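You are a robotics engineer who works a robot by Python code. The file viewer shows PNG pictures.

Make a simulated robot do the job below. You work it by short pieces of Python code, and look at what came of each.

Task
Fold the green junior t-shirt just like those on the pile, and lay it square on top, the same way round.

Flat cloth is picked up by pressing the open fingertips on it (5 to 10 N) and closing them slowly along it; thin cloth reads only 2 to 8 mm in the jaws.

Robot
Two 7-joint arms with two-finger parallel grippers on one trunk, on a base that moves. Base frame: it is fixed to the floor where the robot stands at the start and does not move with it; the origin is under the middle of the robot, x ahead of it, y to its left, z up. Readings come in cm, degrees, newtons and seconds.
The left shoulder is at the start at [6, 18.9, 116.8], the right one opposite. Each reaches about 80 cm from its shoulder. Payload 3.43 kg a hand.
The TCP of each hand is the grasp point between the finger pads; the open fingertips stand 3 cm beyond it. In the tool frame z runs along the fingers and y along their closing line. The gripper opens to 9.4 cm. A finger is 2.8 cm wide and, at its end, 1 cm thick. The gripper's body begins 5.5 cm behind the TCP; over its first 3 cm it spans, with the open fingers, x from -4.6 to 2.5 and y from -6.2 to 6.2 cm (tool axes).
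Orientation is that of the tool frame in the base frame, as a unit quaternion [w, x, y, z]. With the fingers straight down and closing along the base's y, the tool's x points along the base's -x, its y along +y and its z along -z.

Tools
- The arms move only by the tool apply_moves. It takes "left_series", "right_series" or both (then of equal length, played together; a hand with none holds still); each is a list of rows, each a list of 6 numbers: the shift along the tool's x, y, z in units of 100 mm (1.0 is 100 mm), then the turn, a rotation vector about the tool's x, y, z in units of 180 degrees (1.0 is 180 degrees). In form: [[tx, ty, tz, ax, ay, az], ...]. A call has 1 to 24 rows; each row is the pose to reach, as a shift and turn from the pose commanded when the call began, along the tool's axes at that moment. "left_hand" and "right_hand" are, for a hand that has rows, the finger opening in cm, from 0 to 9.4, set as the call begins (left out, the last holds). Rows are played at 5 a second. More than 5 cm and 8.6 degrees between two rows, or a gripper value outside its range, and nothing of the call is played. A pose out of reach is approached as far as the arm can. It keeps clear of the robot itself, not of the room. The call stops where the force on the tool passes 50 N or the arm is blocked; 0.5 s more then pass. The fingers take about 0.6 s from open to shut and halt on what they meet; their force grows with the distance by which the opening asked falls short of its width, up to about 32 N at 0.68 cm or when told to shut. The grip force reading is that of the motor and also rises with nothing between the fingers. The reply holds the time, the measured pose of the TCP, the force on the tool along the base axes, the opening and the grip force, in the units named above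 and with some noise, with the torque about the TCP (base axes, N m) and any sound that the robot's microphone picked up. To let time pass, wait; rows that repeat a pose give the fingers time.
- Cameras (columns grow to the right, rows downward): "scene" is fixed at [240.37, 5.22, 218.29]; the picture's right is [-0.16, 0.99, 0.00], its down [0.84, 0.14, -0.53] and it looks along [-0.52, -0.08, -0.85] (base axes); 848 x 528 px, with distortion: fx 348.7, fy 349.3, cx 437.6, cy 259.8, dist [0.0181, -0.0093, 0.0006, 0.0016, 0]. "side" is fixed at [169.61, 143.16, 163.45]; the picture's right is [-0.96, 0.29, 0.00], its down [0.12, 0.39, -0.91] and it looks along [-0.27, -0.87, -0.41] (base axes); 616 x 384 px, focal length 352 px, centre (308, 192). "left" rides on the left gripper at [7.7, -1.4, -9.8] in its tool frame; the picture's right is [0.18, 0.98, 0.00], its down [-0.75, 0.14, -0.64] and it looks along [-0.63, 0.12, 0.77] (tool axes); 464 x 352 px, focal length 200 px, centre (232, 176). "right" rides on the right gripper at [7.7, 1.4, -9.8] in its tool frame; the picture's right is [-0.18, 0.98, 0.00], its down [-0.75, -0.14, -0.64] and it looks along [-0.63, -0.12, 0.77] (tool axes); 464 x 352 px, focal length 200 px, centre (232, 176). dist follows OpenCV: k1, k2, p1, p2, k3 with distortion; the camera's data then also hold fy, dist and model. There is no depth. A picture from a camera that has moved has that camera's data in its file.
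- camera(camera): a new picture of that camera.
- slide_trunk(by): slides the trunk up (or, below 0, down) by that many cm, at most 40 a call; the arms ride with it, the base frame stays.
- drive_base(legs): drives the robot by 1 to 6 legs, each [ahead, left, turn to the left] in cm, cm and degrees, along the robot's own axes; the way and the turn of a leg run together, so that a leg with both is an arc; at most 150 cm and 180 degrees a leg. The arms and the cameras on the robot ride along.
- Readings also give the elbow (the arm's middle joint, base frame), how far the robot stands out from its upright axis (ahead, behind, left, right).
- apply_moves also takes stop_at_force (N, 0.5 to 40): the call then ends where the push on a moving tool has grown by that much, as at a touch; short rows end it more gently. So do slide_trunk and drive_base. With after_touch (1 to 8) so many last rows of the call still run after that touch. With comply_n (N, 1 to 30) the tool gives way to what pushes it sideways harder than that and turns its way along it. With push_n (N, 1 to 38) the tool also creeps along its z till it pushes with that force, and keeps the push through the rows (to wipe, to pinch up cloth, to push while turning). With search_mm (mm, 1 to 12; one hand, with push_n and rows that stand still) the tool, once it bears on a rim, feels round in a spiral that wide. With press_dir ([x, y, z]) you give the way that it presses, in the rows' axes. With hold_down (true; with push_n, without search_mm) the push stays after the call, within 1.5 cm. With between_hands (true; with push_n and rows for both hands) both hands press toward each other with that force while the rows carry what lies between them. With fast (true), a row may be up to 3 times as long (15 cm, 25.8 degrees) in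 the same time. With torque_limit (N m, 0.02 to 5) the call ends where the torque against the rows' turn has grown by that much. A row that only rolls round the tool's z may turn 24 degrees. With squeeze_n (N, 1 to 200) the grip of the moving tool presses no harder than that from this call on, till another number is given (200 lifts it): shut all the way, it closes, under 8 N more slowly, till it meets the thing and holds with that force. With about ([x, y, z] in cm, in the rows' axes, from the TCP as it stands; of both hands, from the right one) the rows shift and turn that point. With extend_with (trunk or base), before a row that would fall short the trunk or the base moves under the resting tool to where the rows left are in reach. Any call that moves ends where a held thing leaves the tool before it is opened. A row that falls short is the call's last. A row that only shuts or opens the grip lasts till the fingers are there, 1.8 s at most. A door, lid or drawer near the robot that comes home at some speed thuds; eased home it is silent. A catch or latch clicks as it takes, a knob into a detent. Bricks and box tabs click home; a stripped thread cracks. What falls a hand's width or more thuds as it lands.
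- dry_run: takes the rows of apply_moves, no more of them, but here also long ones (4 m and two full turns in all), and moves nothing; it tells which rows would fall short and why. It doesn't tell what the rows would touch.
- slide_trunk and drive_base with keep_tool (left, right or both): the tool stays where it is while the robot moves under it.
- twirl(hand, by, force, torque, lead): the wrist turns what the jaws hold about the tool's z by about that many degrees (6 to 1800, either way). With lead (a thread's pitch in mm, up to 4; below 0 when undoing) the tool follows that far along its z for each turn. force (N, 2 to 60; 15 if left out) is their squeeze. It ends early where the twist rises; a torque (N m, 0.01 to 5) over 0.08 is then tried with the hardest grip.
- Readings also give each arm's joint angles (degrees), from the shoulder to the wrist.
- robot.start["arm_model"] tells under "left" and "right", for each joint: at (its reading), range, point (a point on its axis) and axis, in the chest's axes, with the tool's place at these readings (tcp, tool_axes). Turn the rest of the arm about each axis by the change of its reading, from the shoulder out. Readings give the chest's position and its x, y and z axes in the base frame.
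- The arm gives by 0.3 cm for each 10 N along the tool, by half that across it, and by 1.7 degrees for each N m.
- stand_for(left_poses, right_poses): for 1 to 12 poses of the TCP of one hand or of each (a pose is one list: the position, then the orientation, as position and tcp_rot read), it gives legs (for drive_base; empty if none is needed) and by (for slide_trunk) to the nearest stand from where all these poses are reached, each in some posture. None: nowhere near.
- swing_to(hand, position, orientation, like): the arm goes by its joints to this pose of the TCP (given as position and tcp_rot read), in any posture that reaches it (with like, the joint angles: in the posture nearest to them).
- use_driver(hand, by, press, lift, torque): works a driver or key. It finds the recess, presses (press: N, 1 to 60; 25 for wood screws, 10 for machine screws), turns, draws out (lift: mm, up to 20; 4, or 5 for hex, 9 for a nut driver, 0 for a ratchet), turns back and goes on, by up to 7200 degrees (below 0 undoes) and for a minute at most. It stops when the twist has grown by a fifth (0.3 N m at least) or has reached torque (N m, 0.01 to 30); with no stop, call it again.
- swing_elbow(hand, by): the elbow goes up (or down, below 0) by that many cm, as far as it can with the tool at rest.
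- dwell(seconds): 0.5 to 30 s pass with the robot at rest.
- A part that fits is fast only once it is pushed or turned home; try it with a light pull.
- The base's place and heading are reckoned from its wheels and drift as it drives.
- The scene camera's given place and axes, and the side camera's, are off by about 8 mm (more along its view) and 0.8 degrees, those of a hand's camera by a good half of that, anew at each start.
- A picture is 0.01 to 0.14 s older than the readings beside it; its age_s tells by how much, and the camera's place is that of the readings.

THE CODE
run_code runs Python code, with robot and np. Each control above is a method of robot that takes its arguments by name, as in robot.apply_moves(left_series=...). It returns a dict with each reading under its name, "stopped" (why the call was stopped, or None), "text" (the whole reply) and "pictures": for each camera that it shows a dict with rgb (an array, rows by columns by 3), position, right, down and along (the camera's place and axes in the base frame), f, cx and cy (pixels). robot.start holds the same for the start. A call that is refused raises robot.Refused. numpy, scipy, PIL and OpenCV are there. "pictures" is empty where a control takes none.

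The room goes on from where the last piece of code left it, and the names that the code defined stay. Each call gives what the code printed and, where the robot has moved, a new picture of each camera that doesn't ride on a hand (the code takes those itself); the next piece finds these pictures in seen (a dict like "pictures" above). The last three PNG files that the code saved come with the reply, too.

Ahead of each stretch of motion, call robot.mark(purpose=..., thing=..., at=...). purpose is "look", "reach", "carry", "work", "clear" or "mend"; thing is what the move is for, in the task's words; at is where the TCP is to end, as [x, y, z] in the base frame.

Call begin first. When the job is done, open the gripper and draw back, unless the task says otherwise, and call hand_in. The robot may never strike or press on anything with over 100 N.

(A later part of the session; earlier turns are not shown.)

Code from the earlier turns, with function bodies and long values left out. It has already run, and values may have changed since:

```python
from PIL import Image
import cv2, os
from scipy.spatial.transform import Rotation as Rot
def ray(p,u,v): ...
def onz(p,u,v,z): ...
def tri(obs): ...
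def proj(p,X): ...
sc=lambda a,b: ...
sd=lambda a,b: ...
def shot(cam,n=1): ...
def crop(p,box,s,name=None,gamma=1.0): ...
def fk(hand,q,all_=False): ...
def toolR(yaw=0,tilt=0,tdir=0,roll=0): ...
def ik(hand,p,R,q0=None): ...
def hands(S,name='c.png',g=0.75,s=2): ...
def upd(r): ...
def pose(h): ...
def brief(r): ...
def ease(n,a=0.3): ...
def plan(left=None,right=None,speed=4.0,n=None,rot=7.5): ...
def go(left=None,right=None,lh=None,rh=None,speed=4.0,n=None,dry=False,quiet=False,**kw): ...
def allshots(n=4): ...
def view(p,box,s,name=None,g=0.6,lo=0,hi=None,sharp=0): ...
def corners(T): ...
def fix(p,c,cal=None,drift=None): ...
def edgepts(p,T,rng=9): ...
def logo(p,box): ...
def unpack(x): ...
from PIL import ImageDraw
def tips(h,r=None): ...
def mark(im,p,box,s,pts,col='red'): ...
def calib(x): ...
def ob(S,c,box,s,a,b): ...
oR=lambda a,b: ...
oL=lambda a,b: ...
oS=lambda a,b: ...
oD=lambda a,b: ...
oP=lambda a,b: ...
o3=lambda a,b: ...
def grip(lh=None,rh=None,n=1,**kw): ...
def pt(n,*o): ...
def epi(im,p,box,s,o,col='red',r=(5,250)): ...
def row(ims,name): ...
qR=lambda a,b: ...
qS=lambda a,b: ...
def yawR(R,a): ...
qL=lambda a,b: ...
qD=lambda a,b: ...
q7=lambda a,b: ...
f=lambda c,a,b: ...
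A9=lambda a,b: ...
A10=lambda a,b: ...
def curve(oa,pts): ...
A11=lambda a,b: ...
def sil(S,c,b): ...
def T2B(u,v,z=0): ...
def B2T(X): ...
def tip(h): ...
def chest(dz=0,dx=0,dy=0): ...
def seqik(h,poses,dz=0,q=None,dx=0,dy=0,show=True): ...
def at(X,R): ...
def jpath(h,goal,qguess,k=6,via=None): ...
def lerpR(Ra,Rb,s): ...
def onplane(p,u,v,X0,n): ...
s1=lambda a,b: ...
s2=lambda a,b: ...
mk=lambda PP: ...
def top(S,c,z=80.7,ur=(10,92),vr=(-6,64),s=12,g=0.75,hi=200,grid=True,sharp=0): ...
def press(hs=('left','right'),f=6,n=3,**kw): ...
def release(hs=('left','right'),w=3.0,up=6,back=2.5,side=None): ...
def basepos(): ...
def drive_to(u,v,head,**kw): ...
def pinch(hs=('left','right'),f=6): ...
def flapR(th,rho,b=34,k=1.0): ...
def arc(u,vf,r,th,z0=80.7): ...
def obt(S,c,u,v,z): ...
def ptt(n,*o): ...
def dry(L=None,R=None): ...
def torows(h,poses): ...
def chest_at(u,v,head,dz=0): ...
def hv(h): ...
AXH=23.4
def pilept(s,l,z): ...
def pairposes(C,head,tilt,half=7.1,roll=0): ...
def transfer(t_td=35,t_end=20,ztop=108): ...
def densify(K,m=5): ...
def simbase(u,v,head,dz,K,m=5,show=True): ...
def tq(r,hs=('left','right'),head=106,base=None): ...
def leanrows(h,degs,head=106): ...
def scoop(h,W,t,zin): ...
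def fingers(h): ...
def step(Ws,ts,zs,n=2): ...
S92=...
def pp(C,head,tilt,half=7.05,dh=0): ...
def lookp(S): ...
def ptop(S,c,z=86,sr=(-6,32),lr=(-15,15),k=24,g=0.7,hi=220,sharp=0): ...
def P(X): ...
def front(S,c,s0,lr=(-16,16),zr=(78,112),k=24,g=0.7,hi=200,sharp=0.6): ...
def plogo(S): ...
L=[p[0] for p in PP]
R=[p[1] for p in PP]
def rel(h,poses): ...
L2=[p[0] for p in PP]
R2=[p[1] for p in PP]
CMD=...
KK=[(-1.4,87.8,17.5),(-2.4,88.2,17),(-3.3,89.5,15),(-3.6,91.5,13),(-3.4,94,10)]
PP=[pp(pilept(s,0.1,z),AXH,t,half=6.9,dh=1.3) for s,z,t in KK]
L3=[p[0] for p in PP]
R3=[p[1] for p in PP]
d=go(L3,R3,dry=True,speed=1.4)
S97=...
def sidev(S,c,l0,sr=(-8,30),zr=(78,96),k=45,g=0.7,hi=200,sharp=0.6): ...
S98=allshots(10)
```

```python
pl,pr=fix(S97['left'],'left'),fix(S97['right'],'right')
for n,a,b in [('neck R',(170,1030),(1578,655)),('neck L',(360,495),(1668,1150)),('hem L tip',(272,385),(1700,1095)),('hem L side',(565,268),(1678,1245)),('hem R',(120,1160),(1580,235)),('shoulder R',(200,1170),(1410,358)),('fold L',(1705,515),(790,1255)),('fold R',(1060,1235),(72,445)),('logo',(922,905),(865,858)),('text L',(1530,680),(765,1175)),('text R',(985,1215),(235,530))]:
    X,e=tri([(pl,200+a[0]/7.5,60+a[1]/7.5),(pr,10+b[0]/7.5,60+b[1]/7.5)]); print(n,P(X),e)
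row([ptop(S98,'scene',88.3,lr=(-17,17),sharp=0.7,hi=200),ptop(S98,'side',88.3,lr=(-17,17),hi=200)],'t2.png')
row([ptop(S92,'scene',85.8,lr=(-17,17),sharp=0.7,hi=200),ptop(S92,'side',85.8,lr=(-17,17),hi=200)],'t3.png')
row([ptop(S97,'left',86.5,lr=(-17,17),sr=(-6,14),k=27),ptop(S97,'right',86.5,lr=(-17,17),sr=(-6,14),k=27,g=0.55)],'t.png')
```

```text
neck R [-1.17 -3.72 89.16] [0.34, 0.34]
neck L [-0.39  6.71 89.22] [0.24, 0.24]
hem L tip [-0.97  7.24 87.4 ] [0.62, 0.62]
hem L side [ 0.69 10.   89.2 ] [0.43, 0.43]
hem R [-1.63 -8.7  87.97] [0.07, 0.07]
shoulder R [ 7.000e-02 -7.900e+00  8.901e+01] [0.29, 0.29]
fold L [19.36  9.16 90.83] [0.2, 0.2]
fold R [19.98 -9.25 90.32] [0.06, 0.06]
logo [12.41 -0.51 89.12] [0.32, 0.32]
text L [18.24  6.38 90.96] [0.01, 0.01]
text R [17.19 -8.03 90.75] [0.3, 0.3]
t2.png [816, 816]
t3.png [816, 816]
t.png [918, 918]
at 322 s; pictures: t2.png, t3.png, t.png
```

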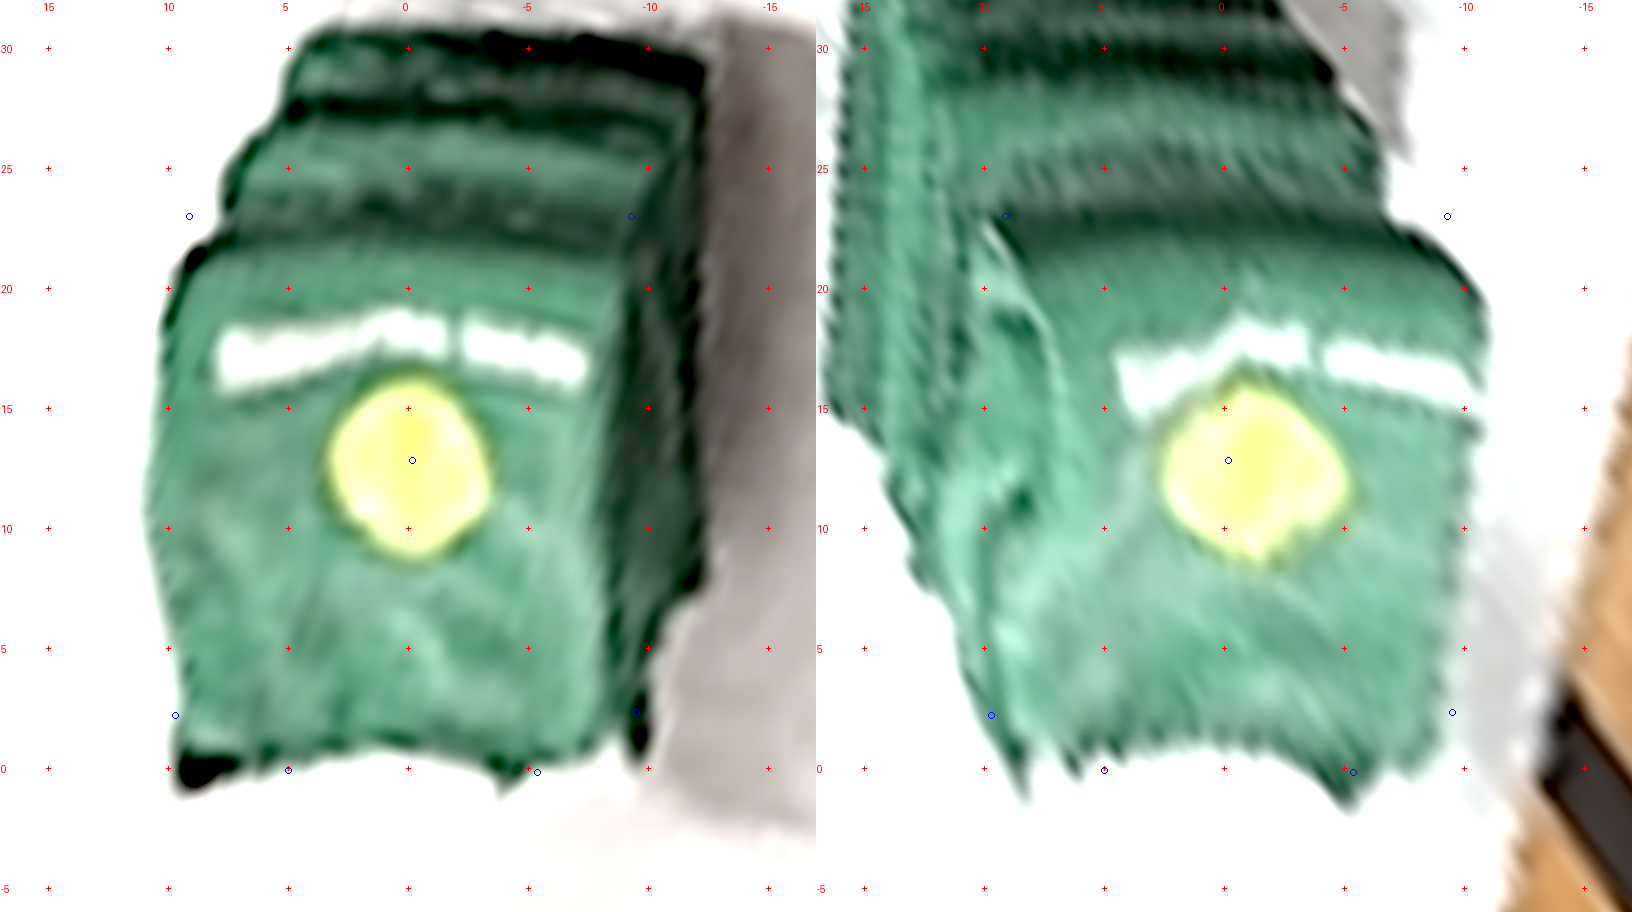

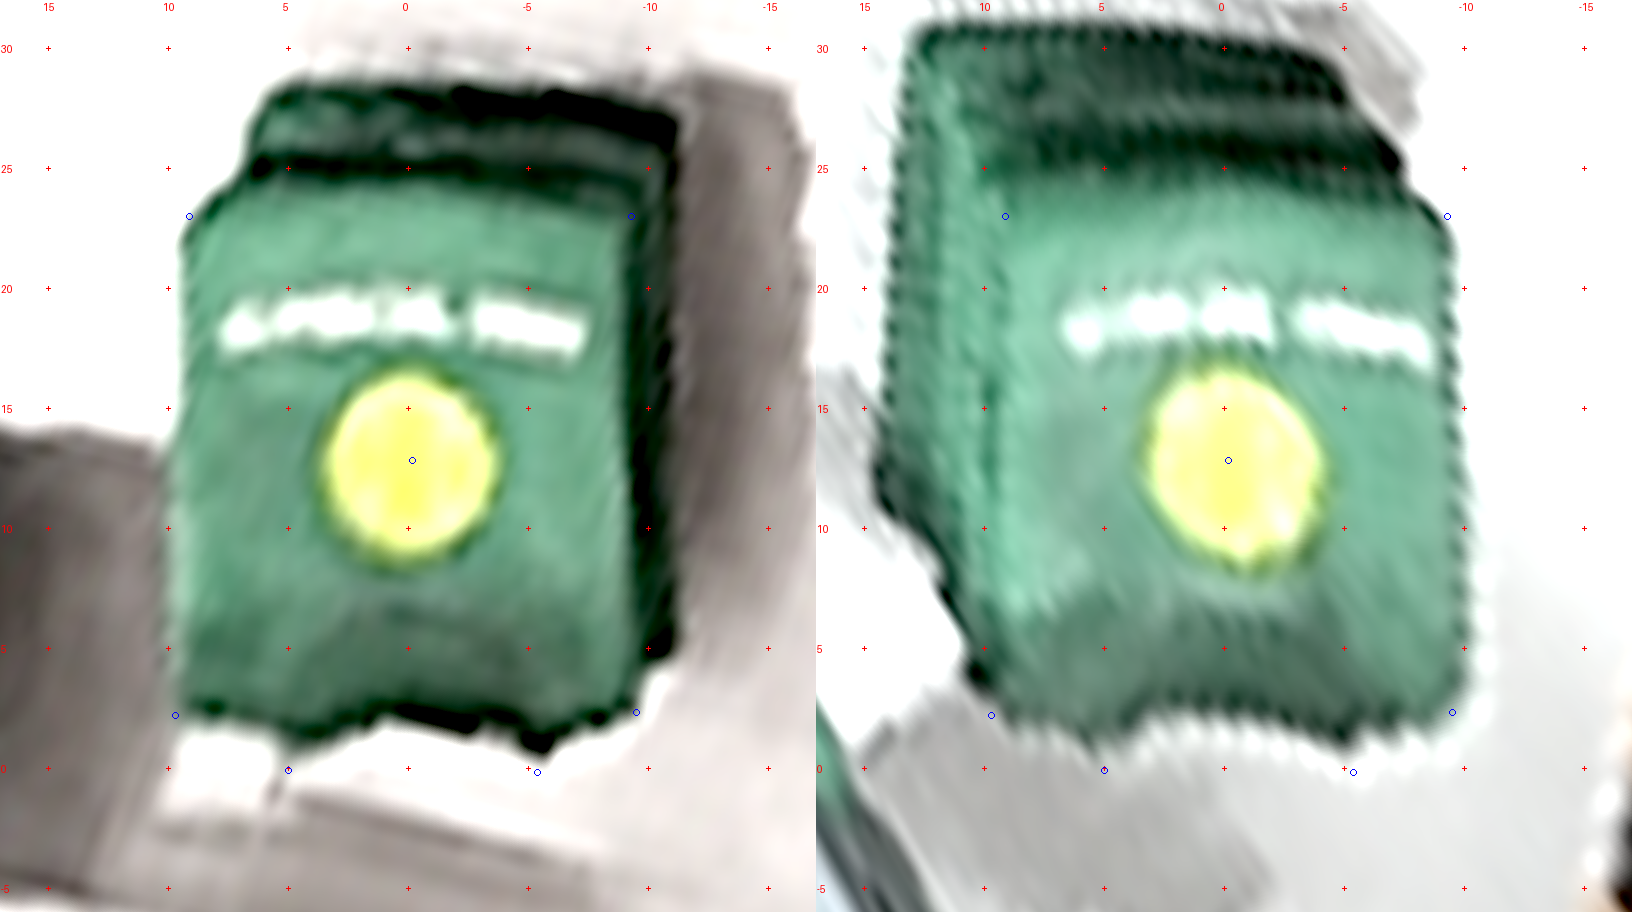

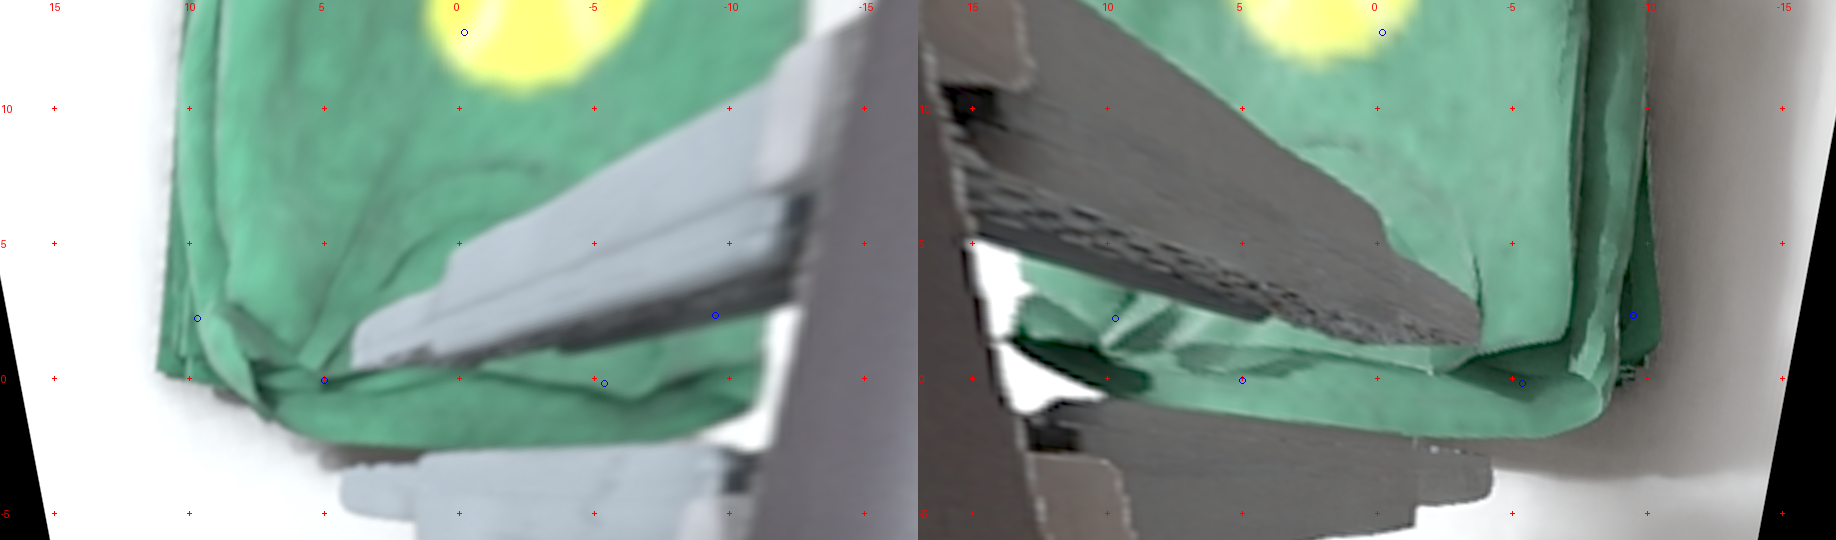

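```python
KK=[(7,95.5,17),(17,94.5,26),(19.8,92.2,28)]
PP=[pp(pilept(s,0.1,z),AXH,t,half=7.0) for s,z,t in KK]
L=[p[0] for p in PP]; R=[p[1] for p in PP]
PD=pp(pilept(20.0,0.1,87.4),AXH,28,half=7.0)
seqik('left',L+[PD[0]]); seqik('right',R+[PD[1]])
d0=dry(L+[PD[0]],R+[PD[1]])
if 'every row' in d0['text']:
    robot.mark(purpose='reach',thing='fold of the green t-shirt on the pile',at=[float(x) for x in L[-1][0]])
    r=go(L,R,speed=3.5,lh=0,rh=0); r2=r
    S99=allshots(3); lookp(S99)
    row([ptop(S99,'left',90,lr=(-17,17)),ptop(S99,'right',90,lr=(-17,17),g=0.55)],'t.png')
```

```text
left [76.4 21.5 98.4] err 0.0 [-35.  51.  13.  73. -22.  32. -29.]
left [85.2 25.3 97.2] err 0.0 [-31.  66.   7.  56. -29.  34. -30.]
left [87.7 26.4 94.8] err 0.0 [-29.  75.   4.  47. -29.  35. -31.]
left [87.8 26.4 90. ] err 0.0 [-29.  84.   2.  40. -30.  34. -31.]
right [82.   8.6 98.4] err 0.0 [   6.   35.   28.   86.   14.   16. -117.]
right [90.7 12.4 97.2] err 0.0 [   4.   49.   22.   68.   19.   16. -119.]
right [93.2 13.5 94.8] err 0.0 [   4.   57.   20.   60.   20.   16. -119.]
right [93.4 13.6 90. ] err 0.0 [   4.   65.   20.   55.   23.   14. -122.]
every row is in reach
t 324.2 stopped: None
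  left [87.68, 26.39, 94.81] F [-0.7, -0.1, 0.3] w 0.0 g 0.0 q [-29.6, 74.3, 4.9, 45.9, -29.5, 35.9, -31.2]
  right [93.15, 13.59, 94.76] F [0.1, -0.3, 0.7] w 0.0 g 5.9 q [3.8, 56.2, 21.8, 59.6, 19.8, 15.9, -119.4]
  chest [24.29, 16.01, 121.91] ["left joints allow a turn about the tool's z of: [140.0, -210.0]", "right joints allow a turn about the tool's z of: [290.0, -60.0]"]
b.png [800, 935]
t.png [816, 816]
at 324 s; pictures: scene, side, h.png, b.png, t.png
```

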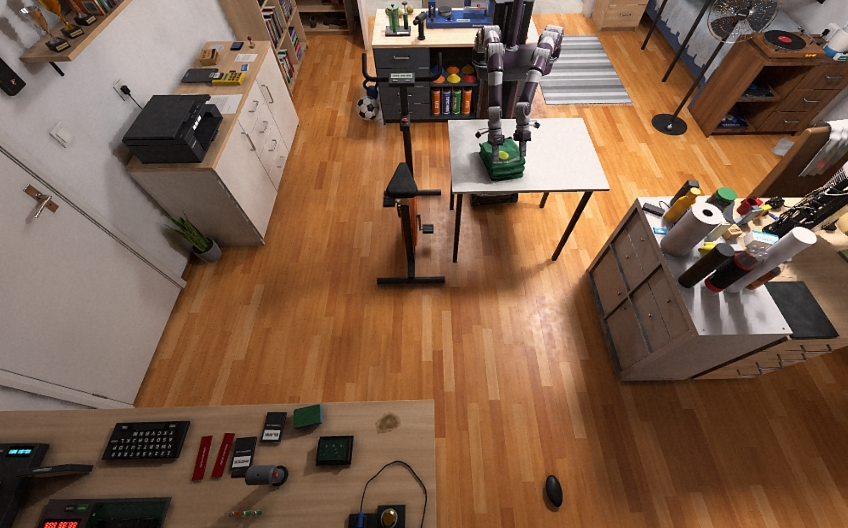

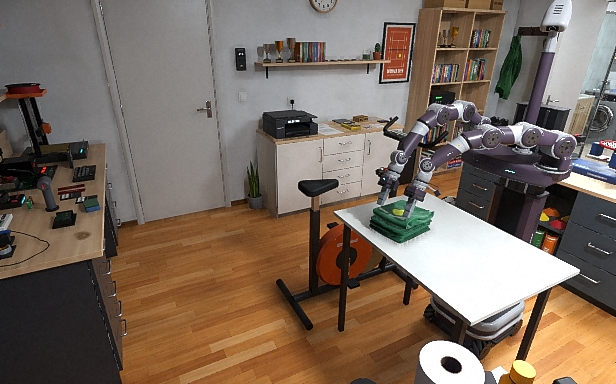

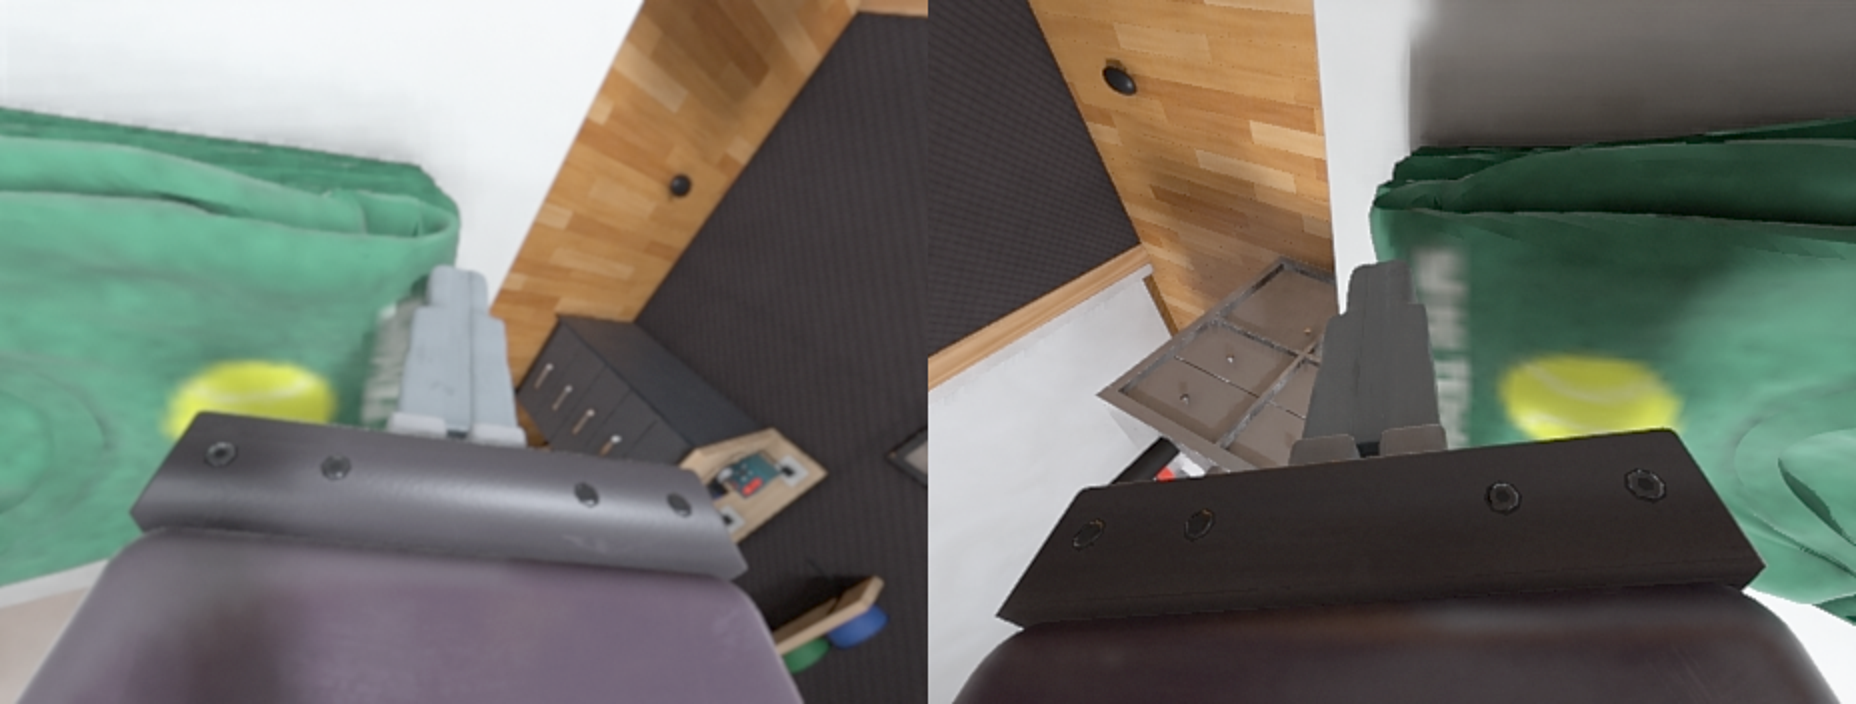

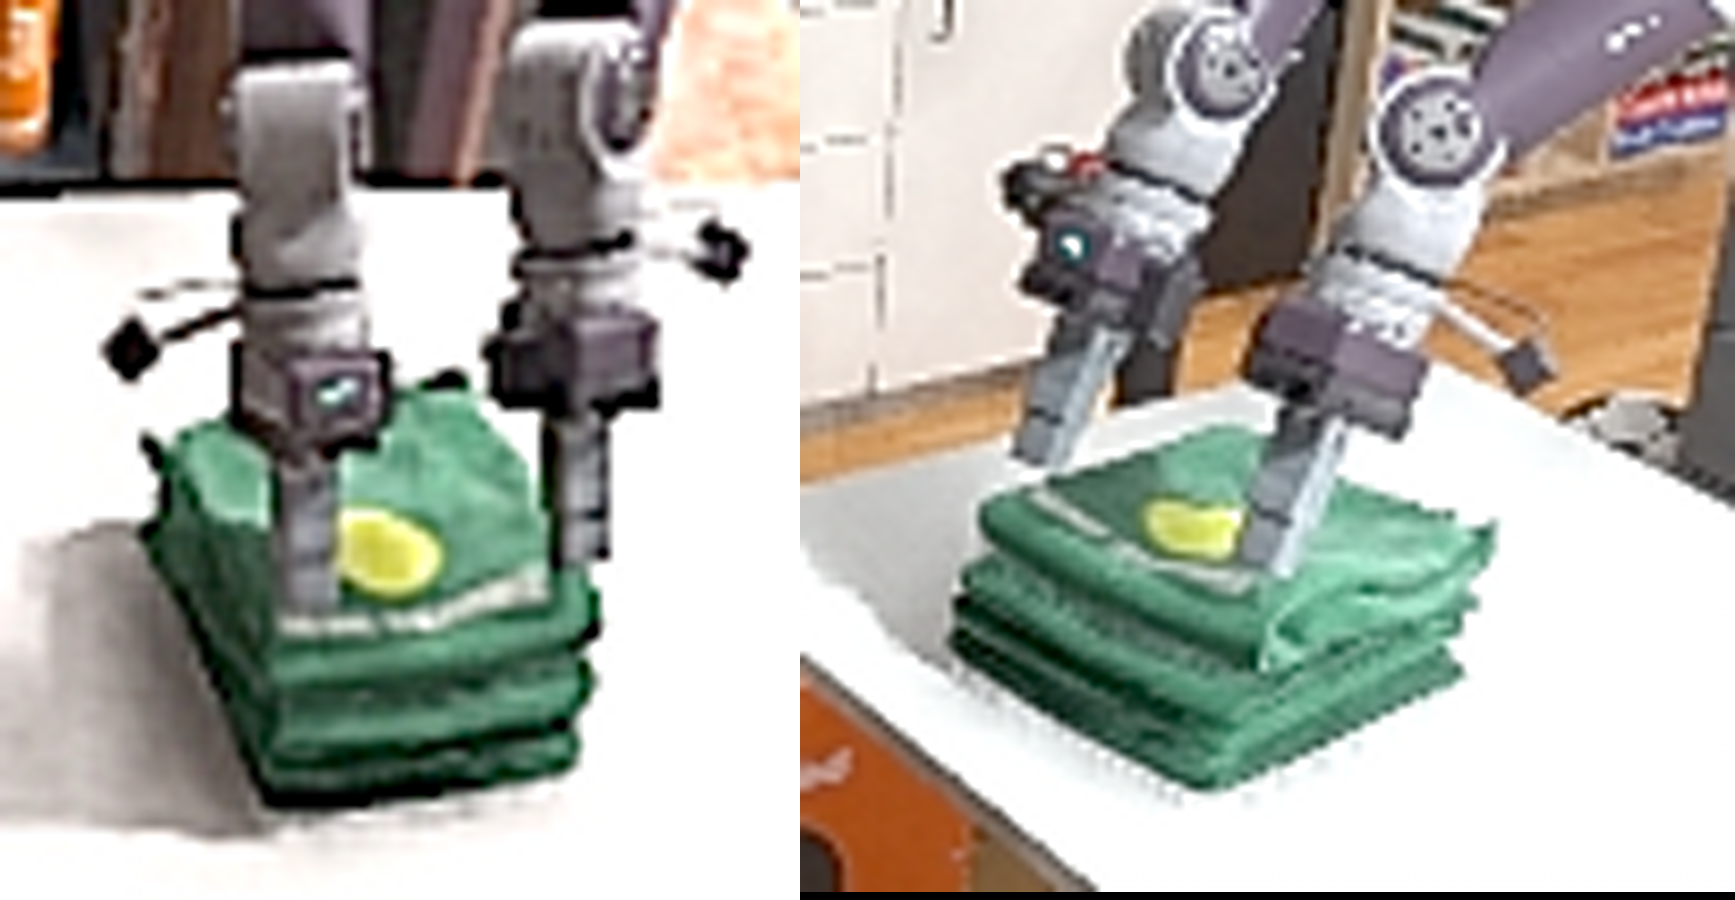

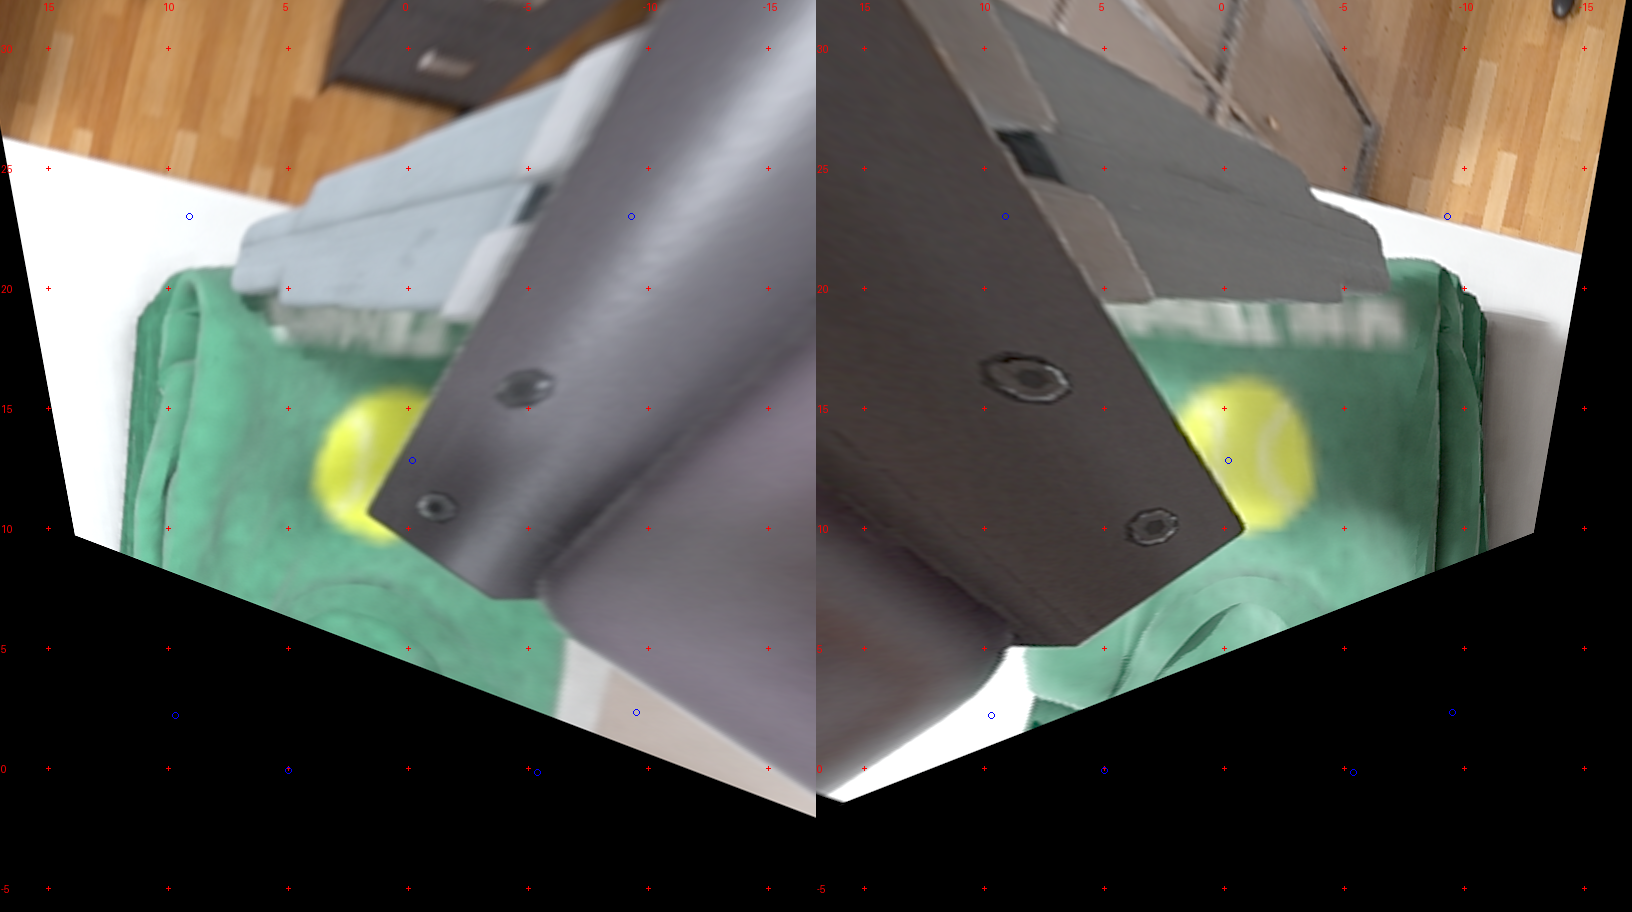

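```python
PD=pp(pilept(19.7,0.1,87.4),AXH,28,half=7.0)
robot.mark(purpose='work',thing='press the fold of the green t-shirt flat',at=[float(x) for x in PD[0][0]])
r=go([PD[0]],[PD[1]],speed=1.2,stop_at_force=5); print(P(tip('left')),P(tip('right')))
S100=allshots(2); hands(S100,'h0.png',0.65)
PU=[pp(pilept(19.6,0.1,90.5),AXH,28,half=7.0),pp(pilept(17.5,0.1,93.5),AXH,26,half=7.0),pp(pilept(10,0.1,94),AXH,18,half=7.0)]
d=go([p[0] for p in PU],[p[1] for p in PU],dry=True,speed=3)
if 'every row' in d['text']:
    robot.mark(purpose='clear',thing='fold of the green t-shirt',at=[float(x) for x in PU[-1][0][0]])
    r=go([p[0] for p in PU],[p[1] for p in PU],speed=3)
    S101=allshots(5); lookp(S101); print(plogo(S101))
    sidev(S101,'side',9.5).save('sv.png')
```

```text
t 326.8 stopped: stopped in row 5 (right hand): the force on the tool changed by as much as was asked; the commanded pose now lies on the row's line, as far along as the tool got
  left [87.6, 26.34, 90.59] F [-0.9, 0.0, 3.0] w 0.0 g 0.0 q [-29.5, 80.3, 5.1, 41.8, -31.0, 33.2, -29.6]
  right [93.18, 13.49, 90.64] F [-0.8, 0.3, 4.1] w 0.0 g 5.8 q [4.0, 62.1, 23.1, 54.4, 23.1, 14.0, -122.9]
  chest [24.23, 16.0, 121.89] ["left joints allow a turn about the tool's z of: [140.0, -210.0]", "right joints allow a turn about the tool's z of: [300.0, -50.0]", "stopped in row 5 (right hand): the force on the tool changed by as much as was asked; the commanded pose now lies on the row's line, as far along as the tool got"]
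[19.75  7.08 87.95] [19.75 -6.91 87.99]
6 rows: every row is in reach
t 328.8 stopped: None
  left [79.15, 22.7, 96.79] F [-0.5, -0.1, 0.5] w 0.0 g 0.3 q [-33.6, 56.7, 12.5, 65.6, -21.8, 33.7, -31.8]
  right [84.63, 9.82, 96.69] F [-0.1, -0.1, 0.6] w 0.0 g 6.6 q [5.4, 40.0, 28.2, 77.4, 13.0, 17.2, -114.9]
  chest [24.29, 15.99, 121.92] ["left joints allow a turn about the tool's z of: [140.0, -200.0]", "right joints allow a turn about the tool's z of: [290.0, -60.0]"]
b.png [800, 935]
(array([13.45, -0.45, 88.88]), [0.09, 0.09])
at 329 s; pictures: scene, side, h.png, b.png, sv.png
```

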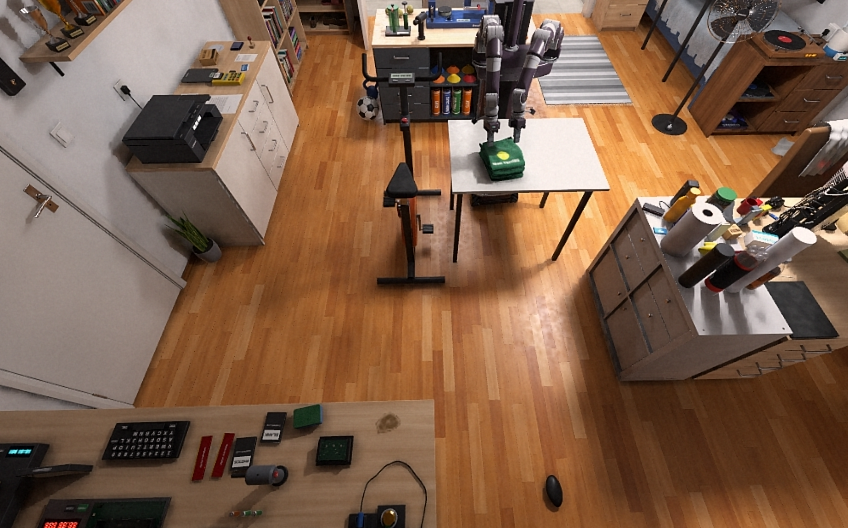

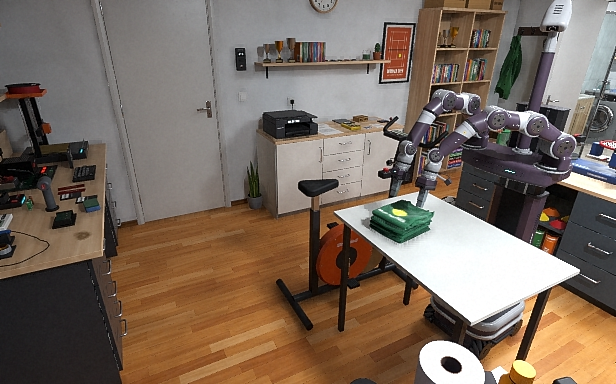

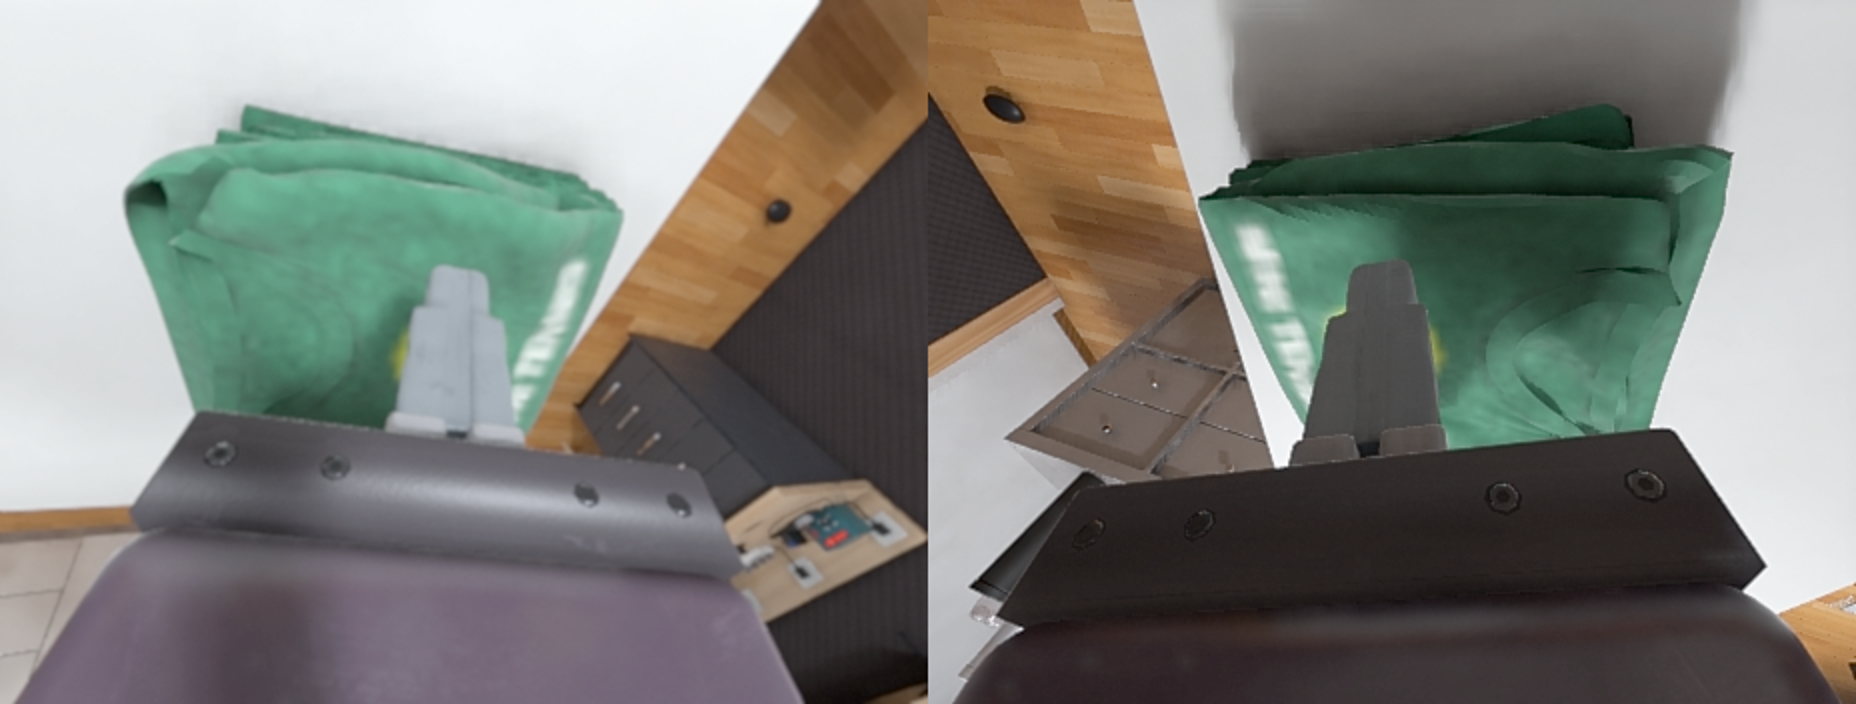

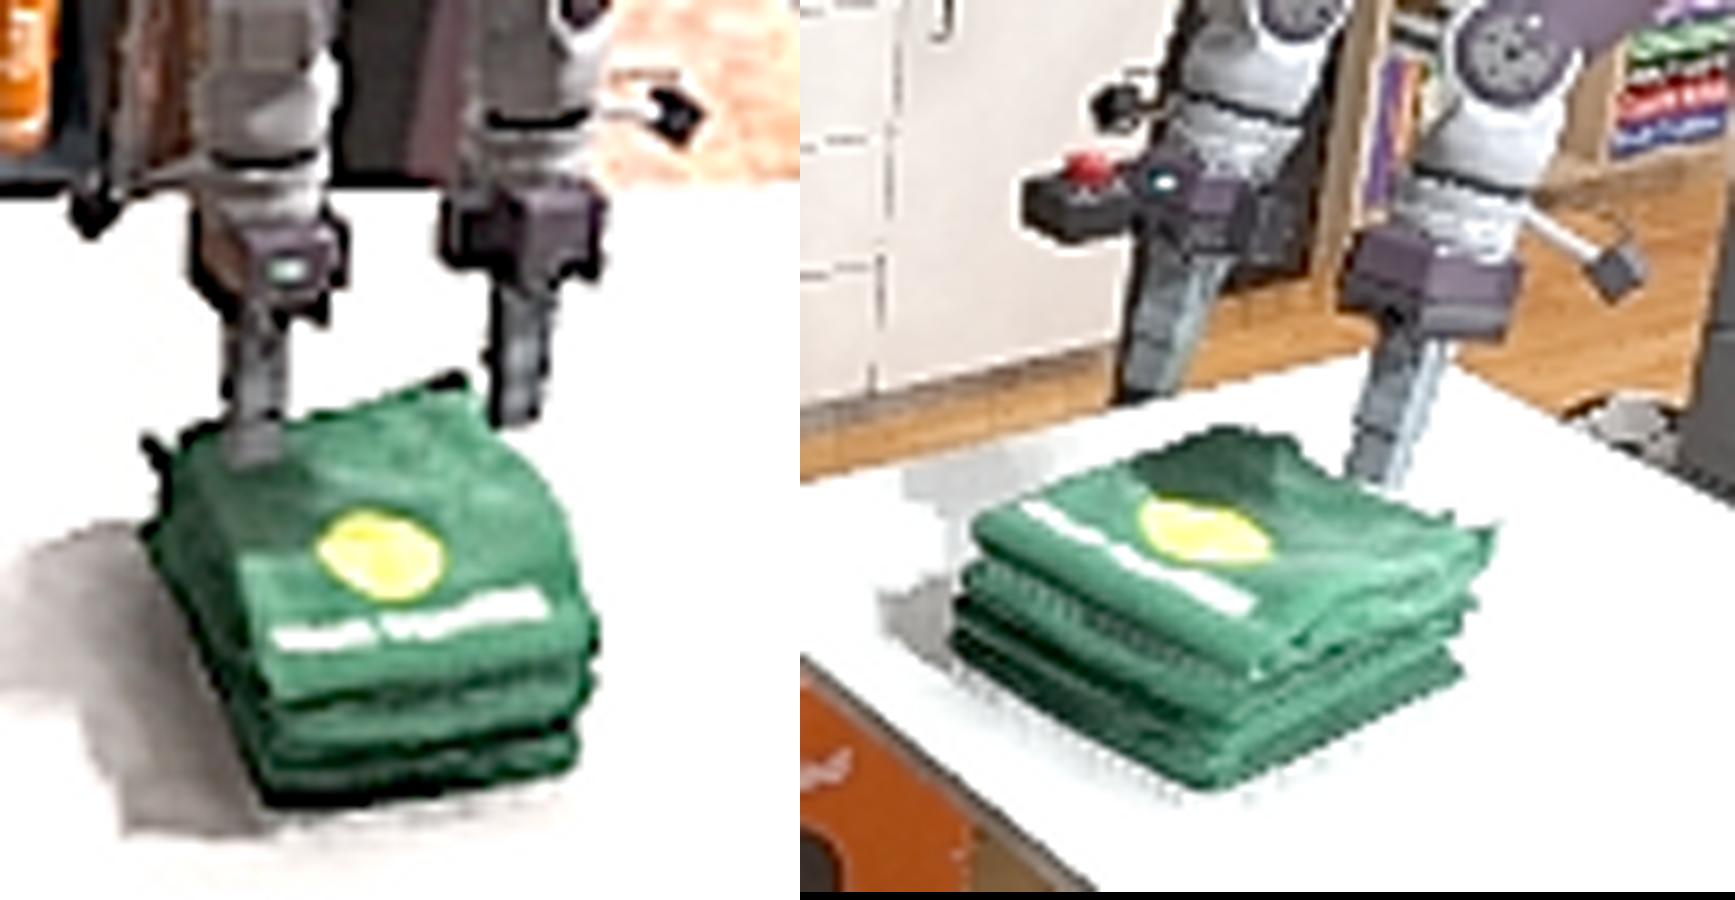

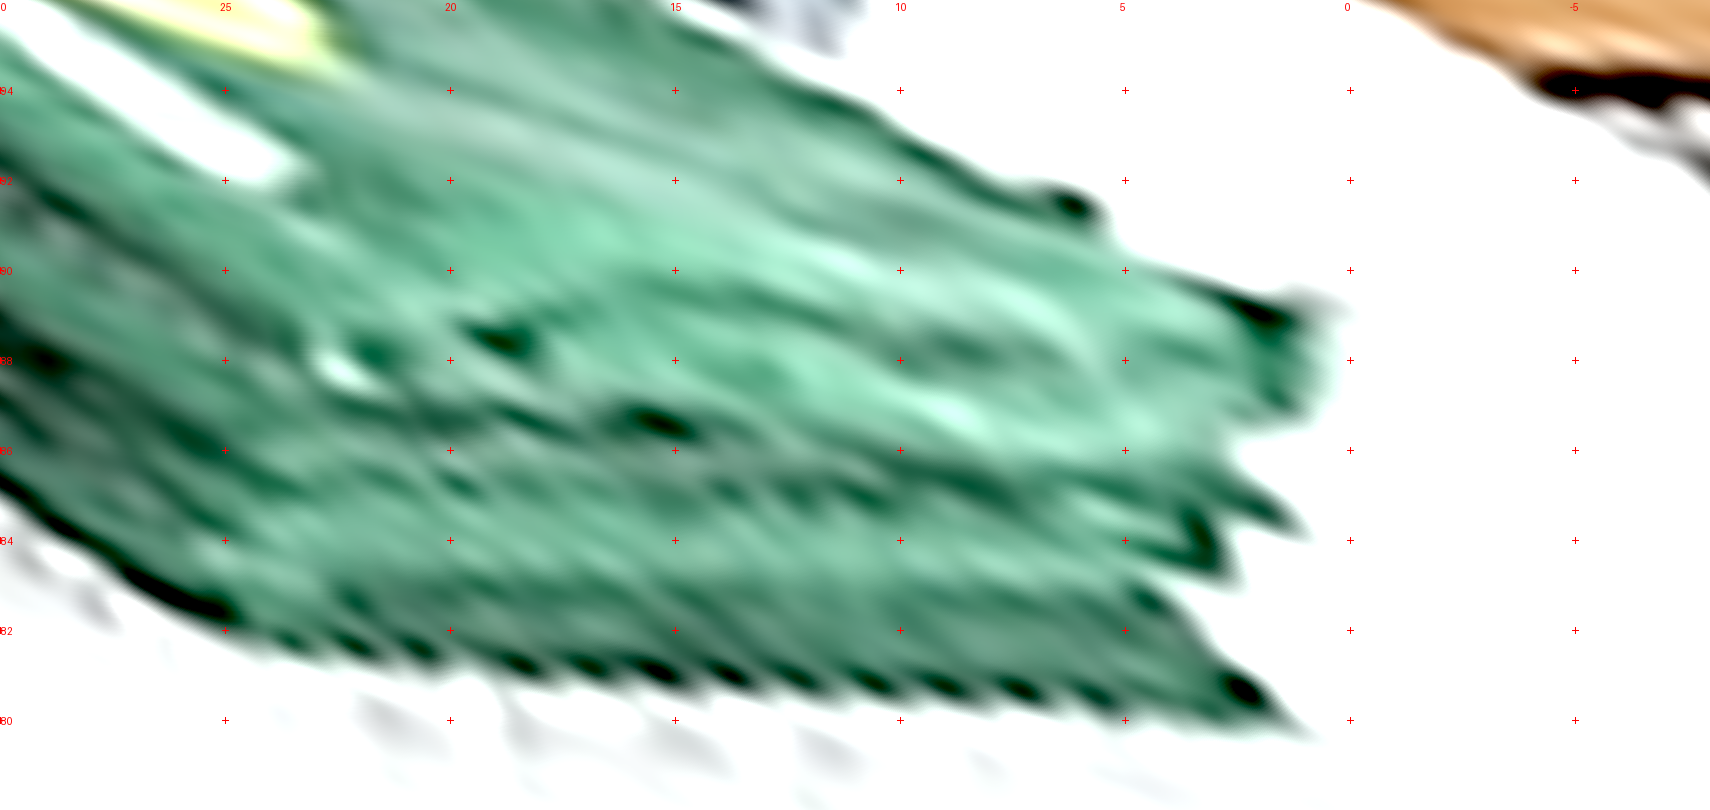

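```python
row([ptop(S101,'left',88.3,lr=(-14,14),sr=(-6,27),k=30),ptop(S101,'right',88.3,lr=(-14,14),sr=(-6,27),k=30,g=0.55)],'t.png')
print([P(S101[c]['position']) for c in ('left','right')])
a=view(S101['left'],(50,40,200,210),6,None,g=0.8,hi=200,sharp=0.7); b=view(S101['right'],(260,40,410,220),6,None,g=0.55,hi=170); row([a,b],'z.png')
row([ptop(S101,'scene',88.6,lr=(-17,17),sharp=0.7,hi=200),ptop(S101,'side',88.6,lr=(-17,17),hi=200)],'t2.png')
```

```text
t.png [840, 840]
[array([  4.77,  14.65, 105.67]), array([  4.52, -14.5 , 105.57])]
z.png [900, 900]
t2.png [816, 816]
at 329 s; pictures: t.png, z.png, t2.png
```

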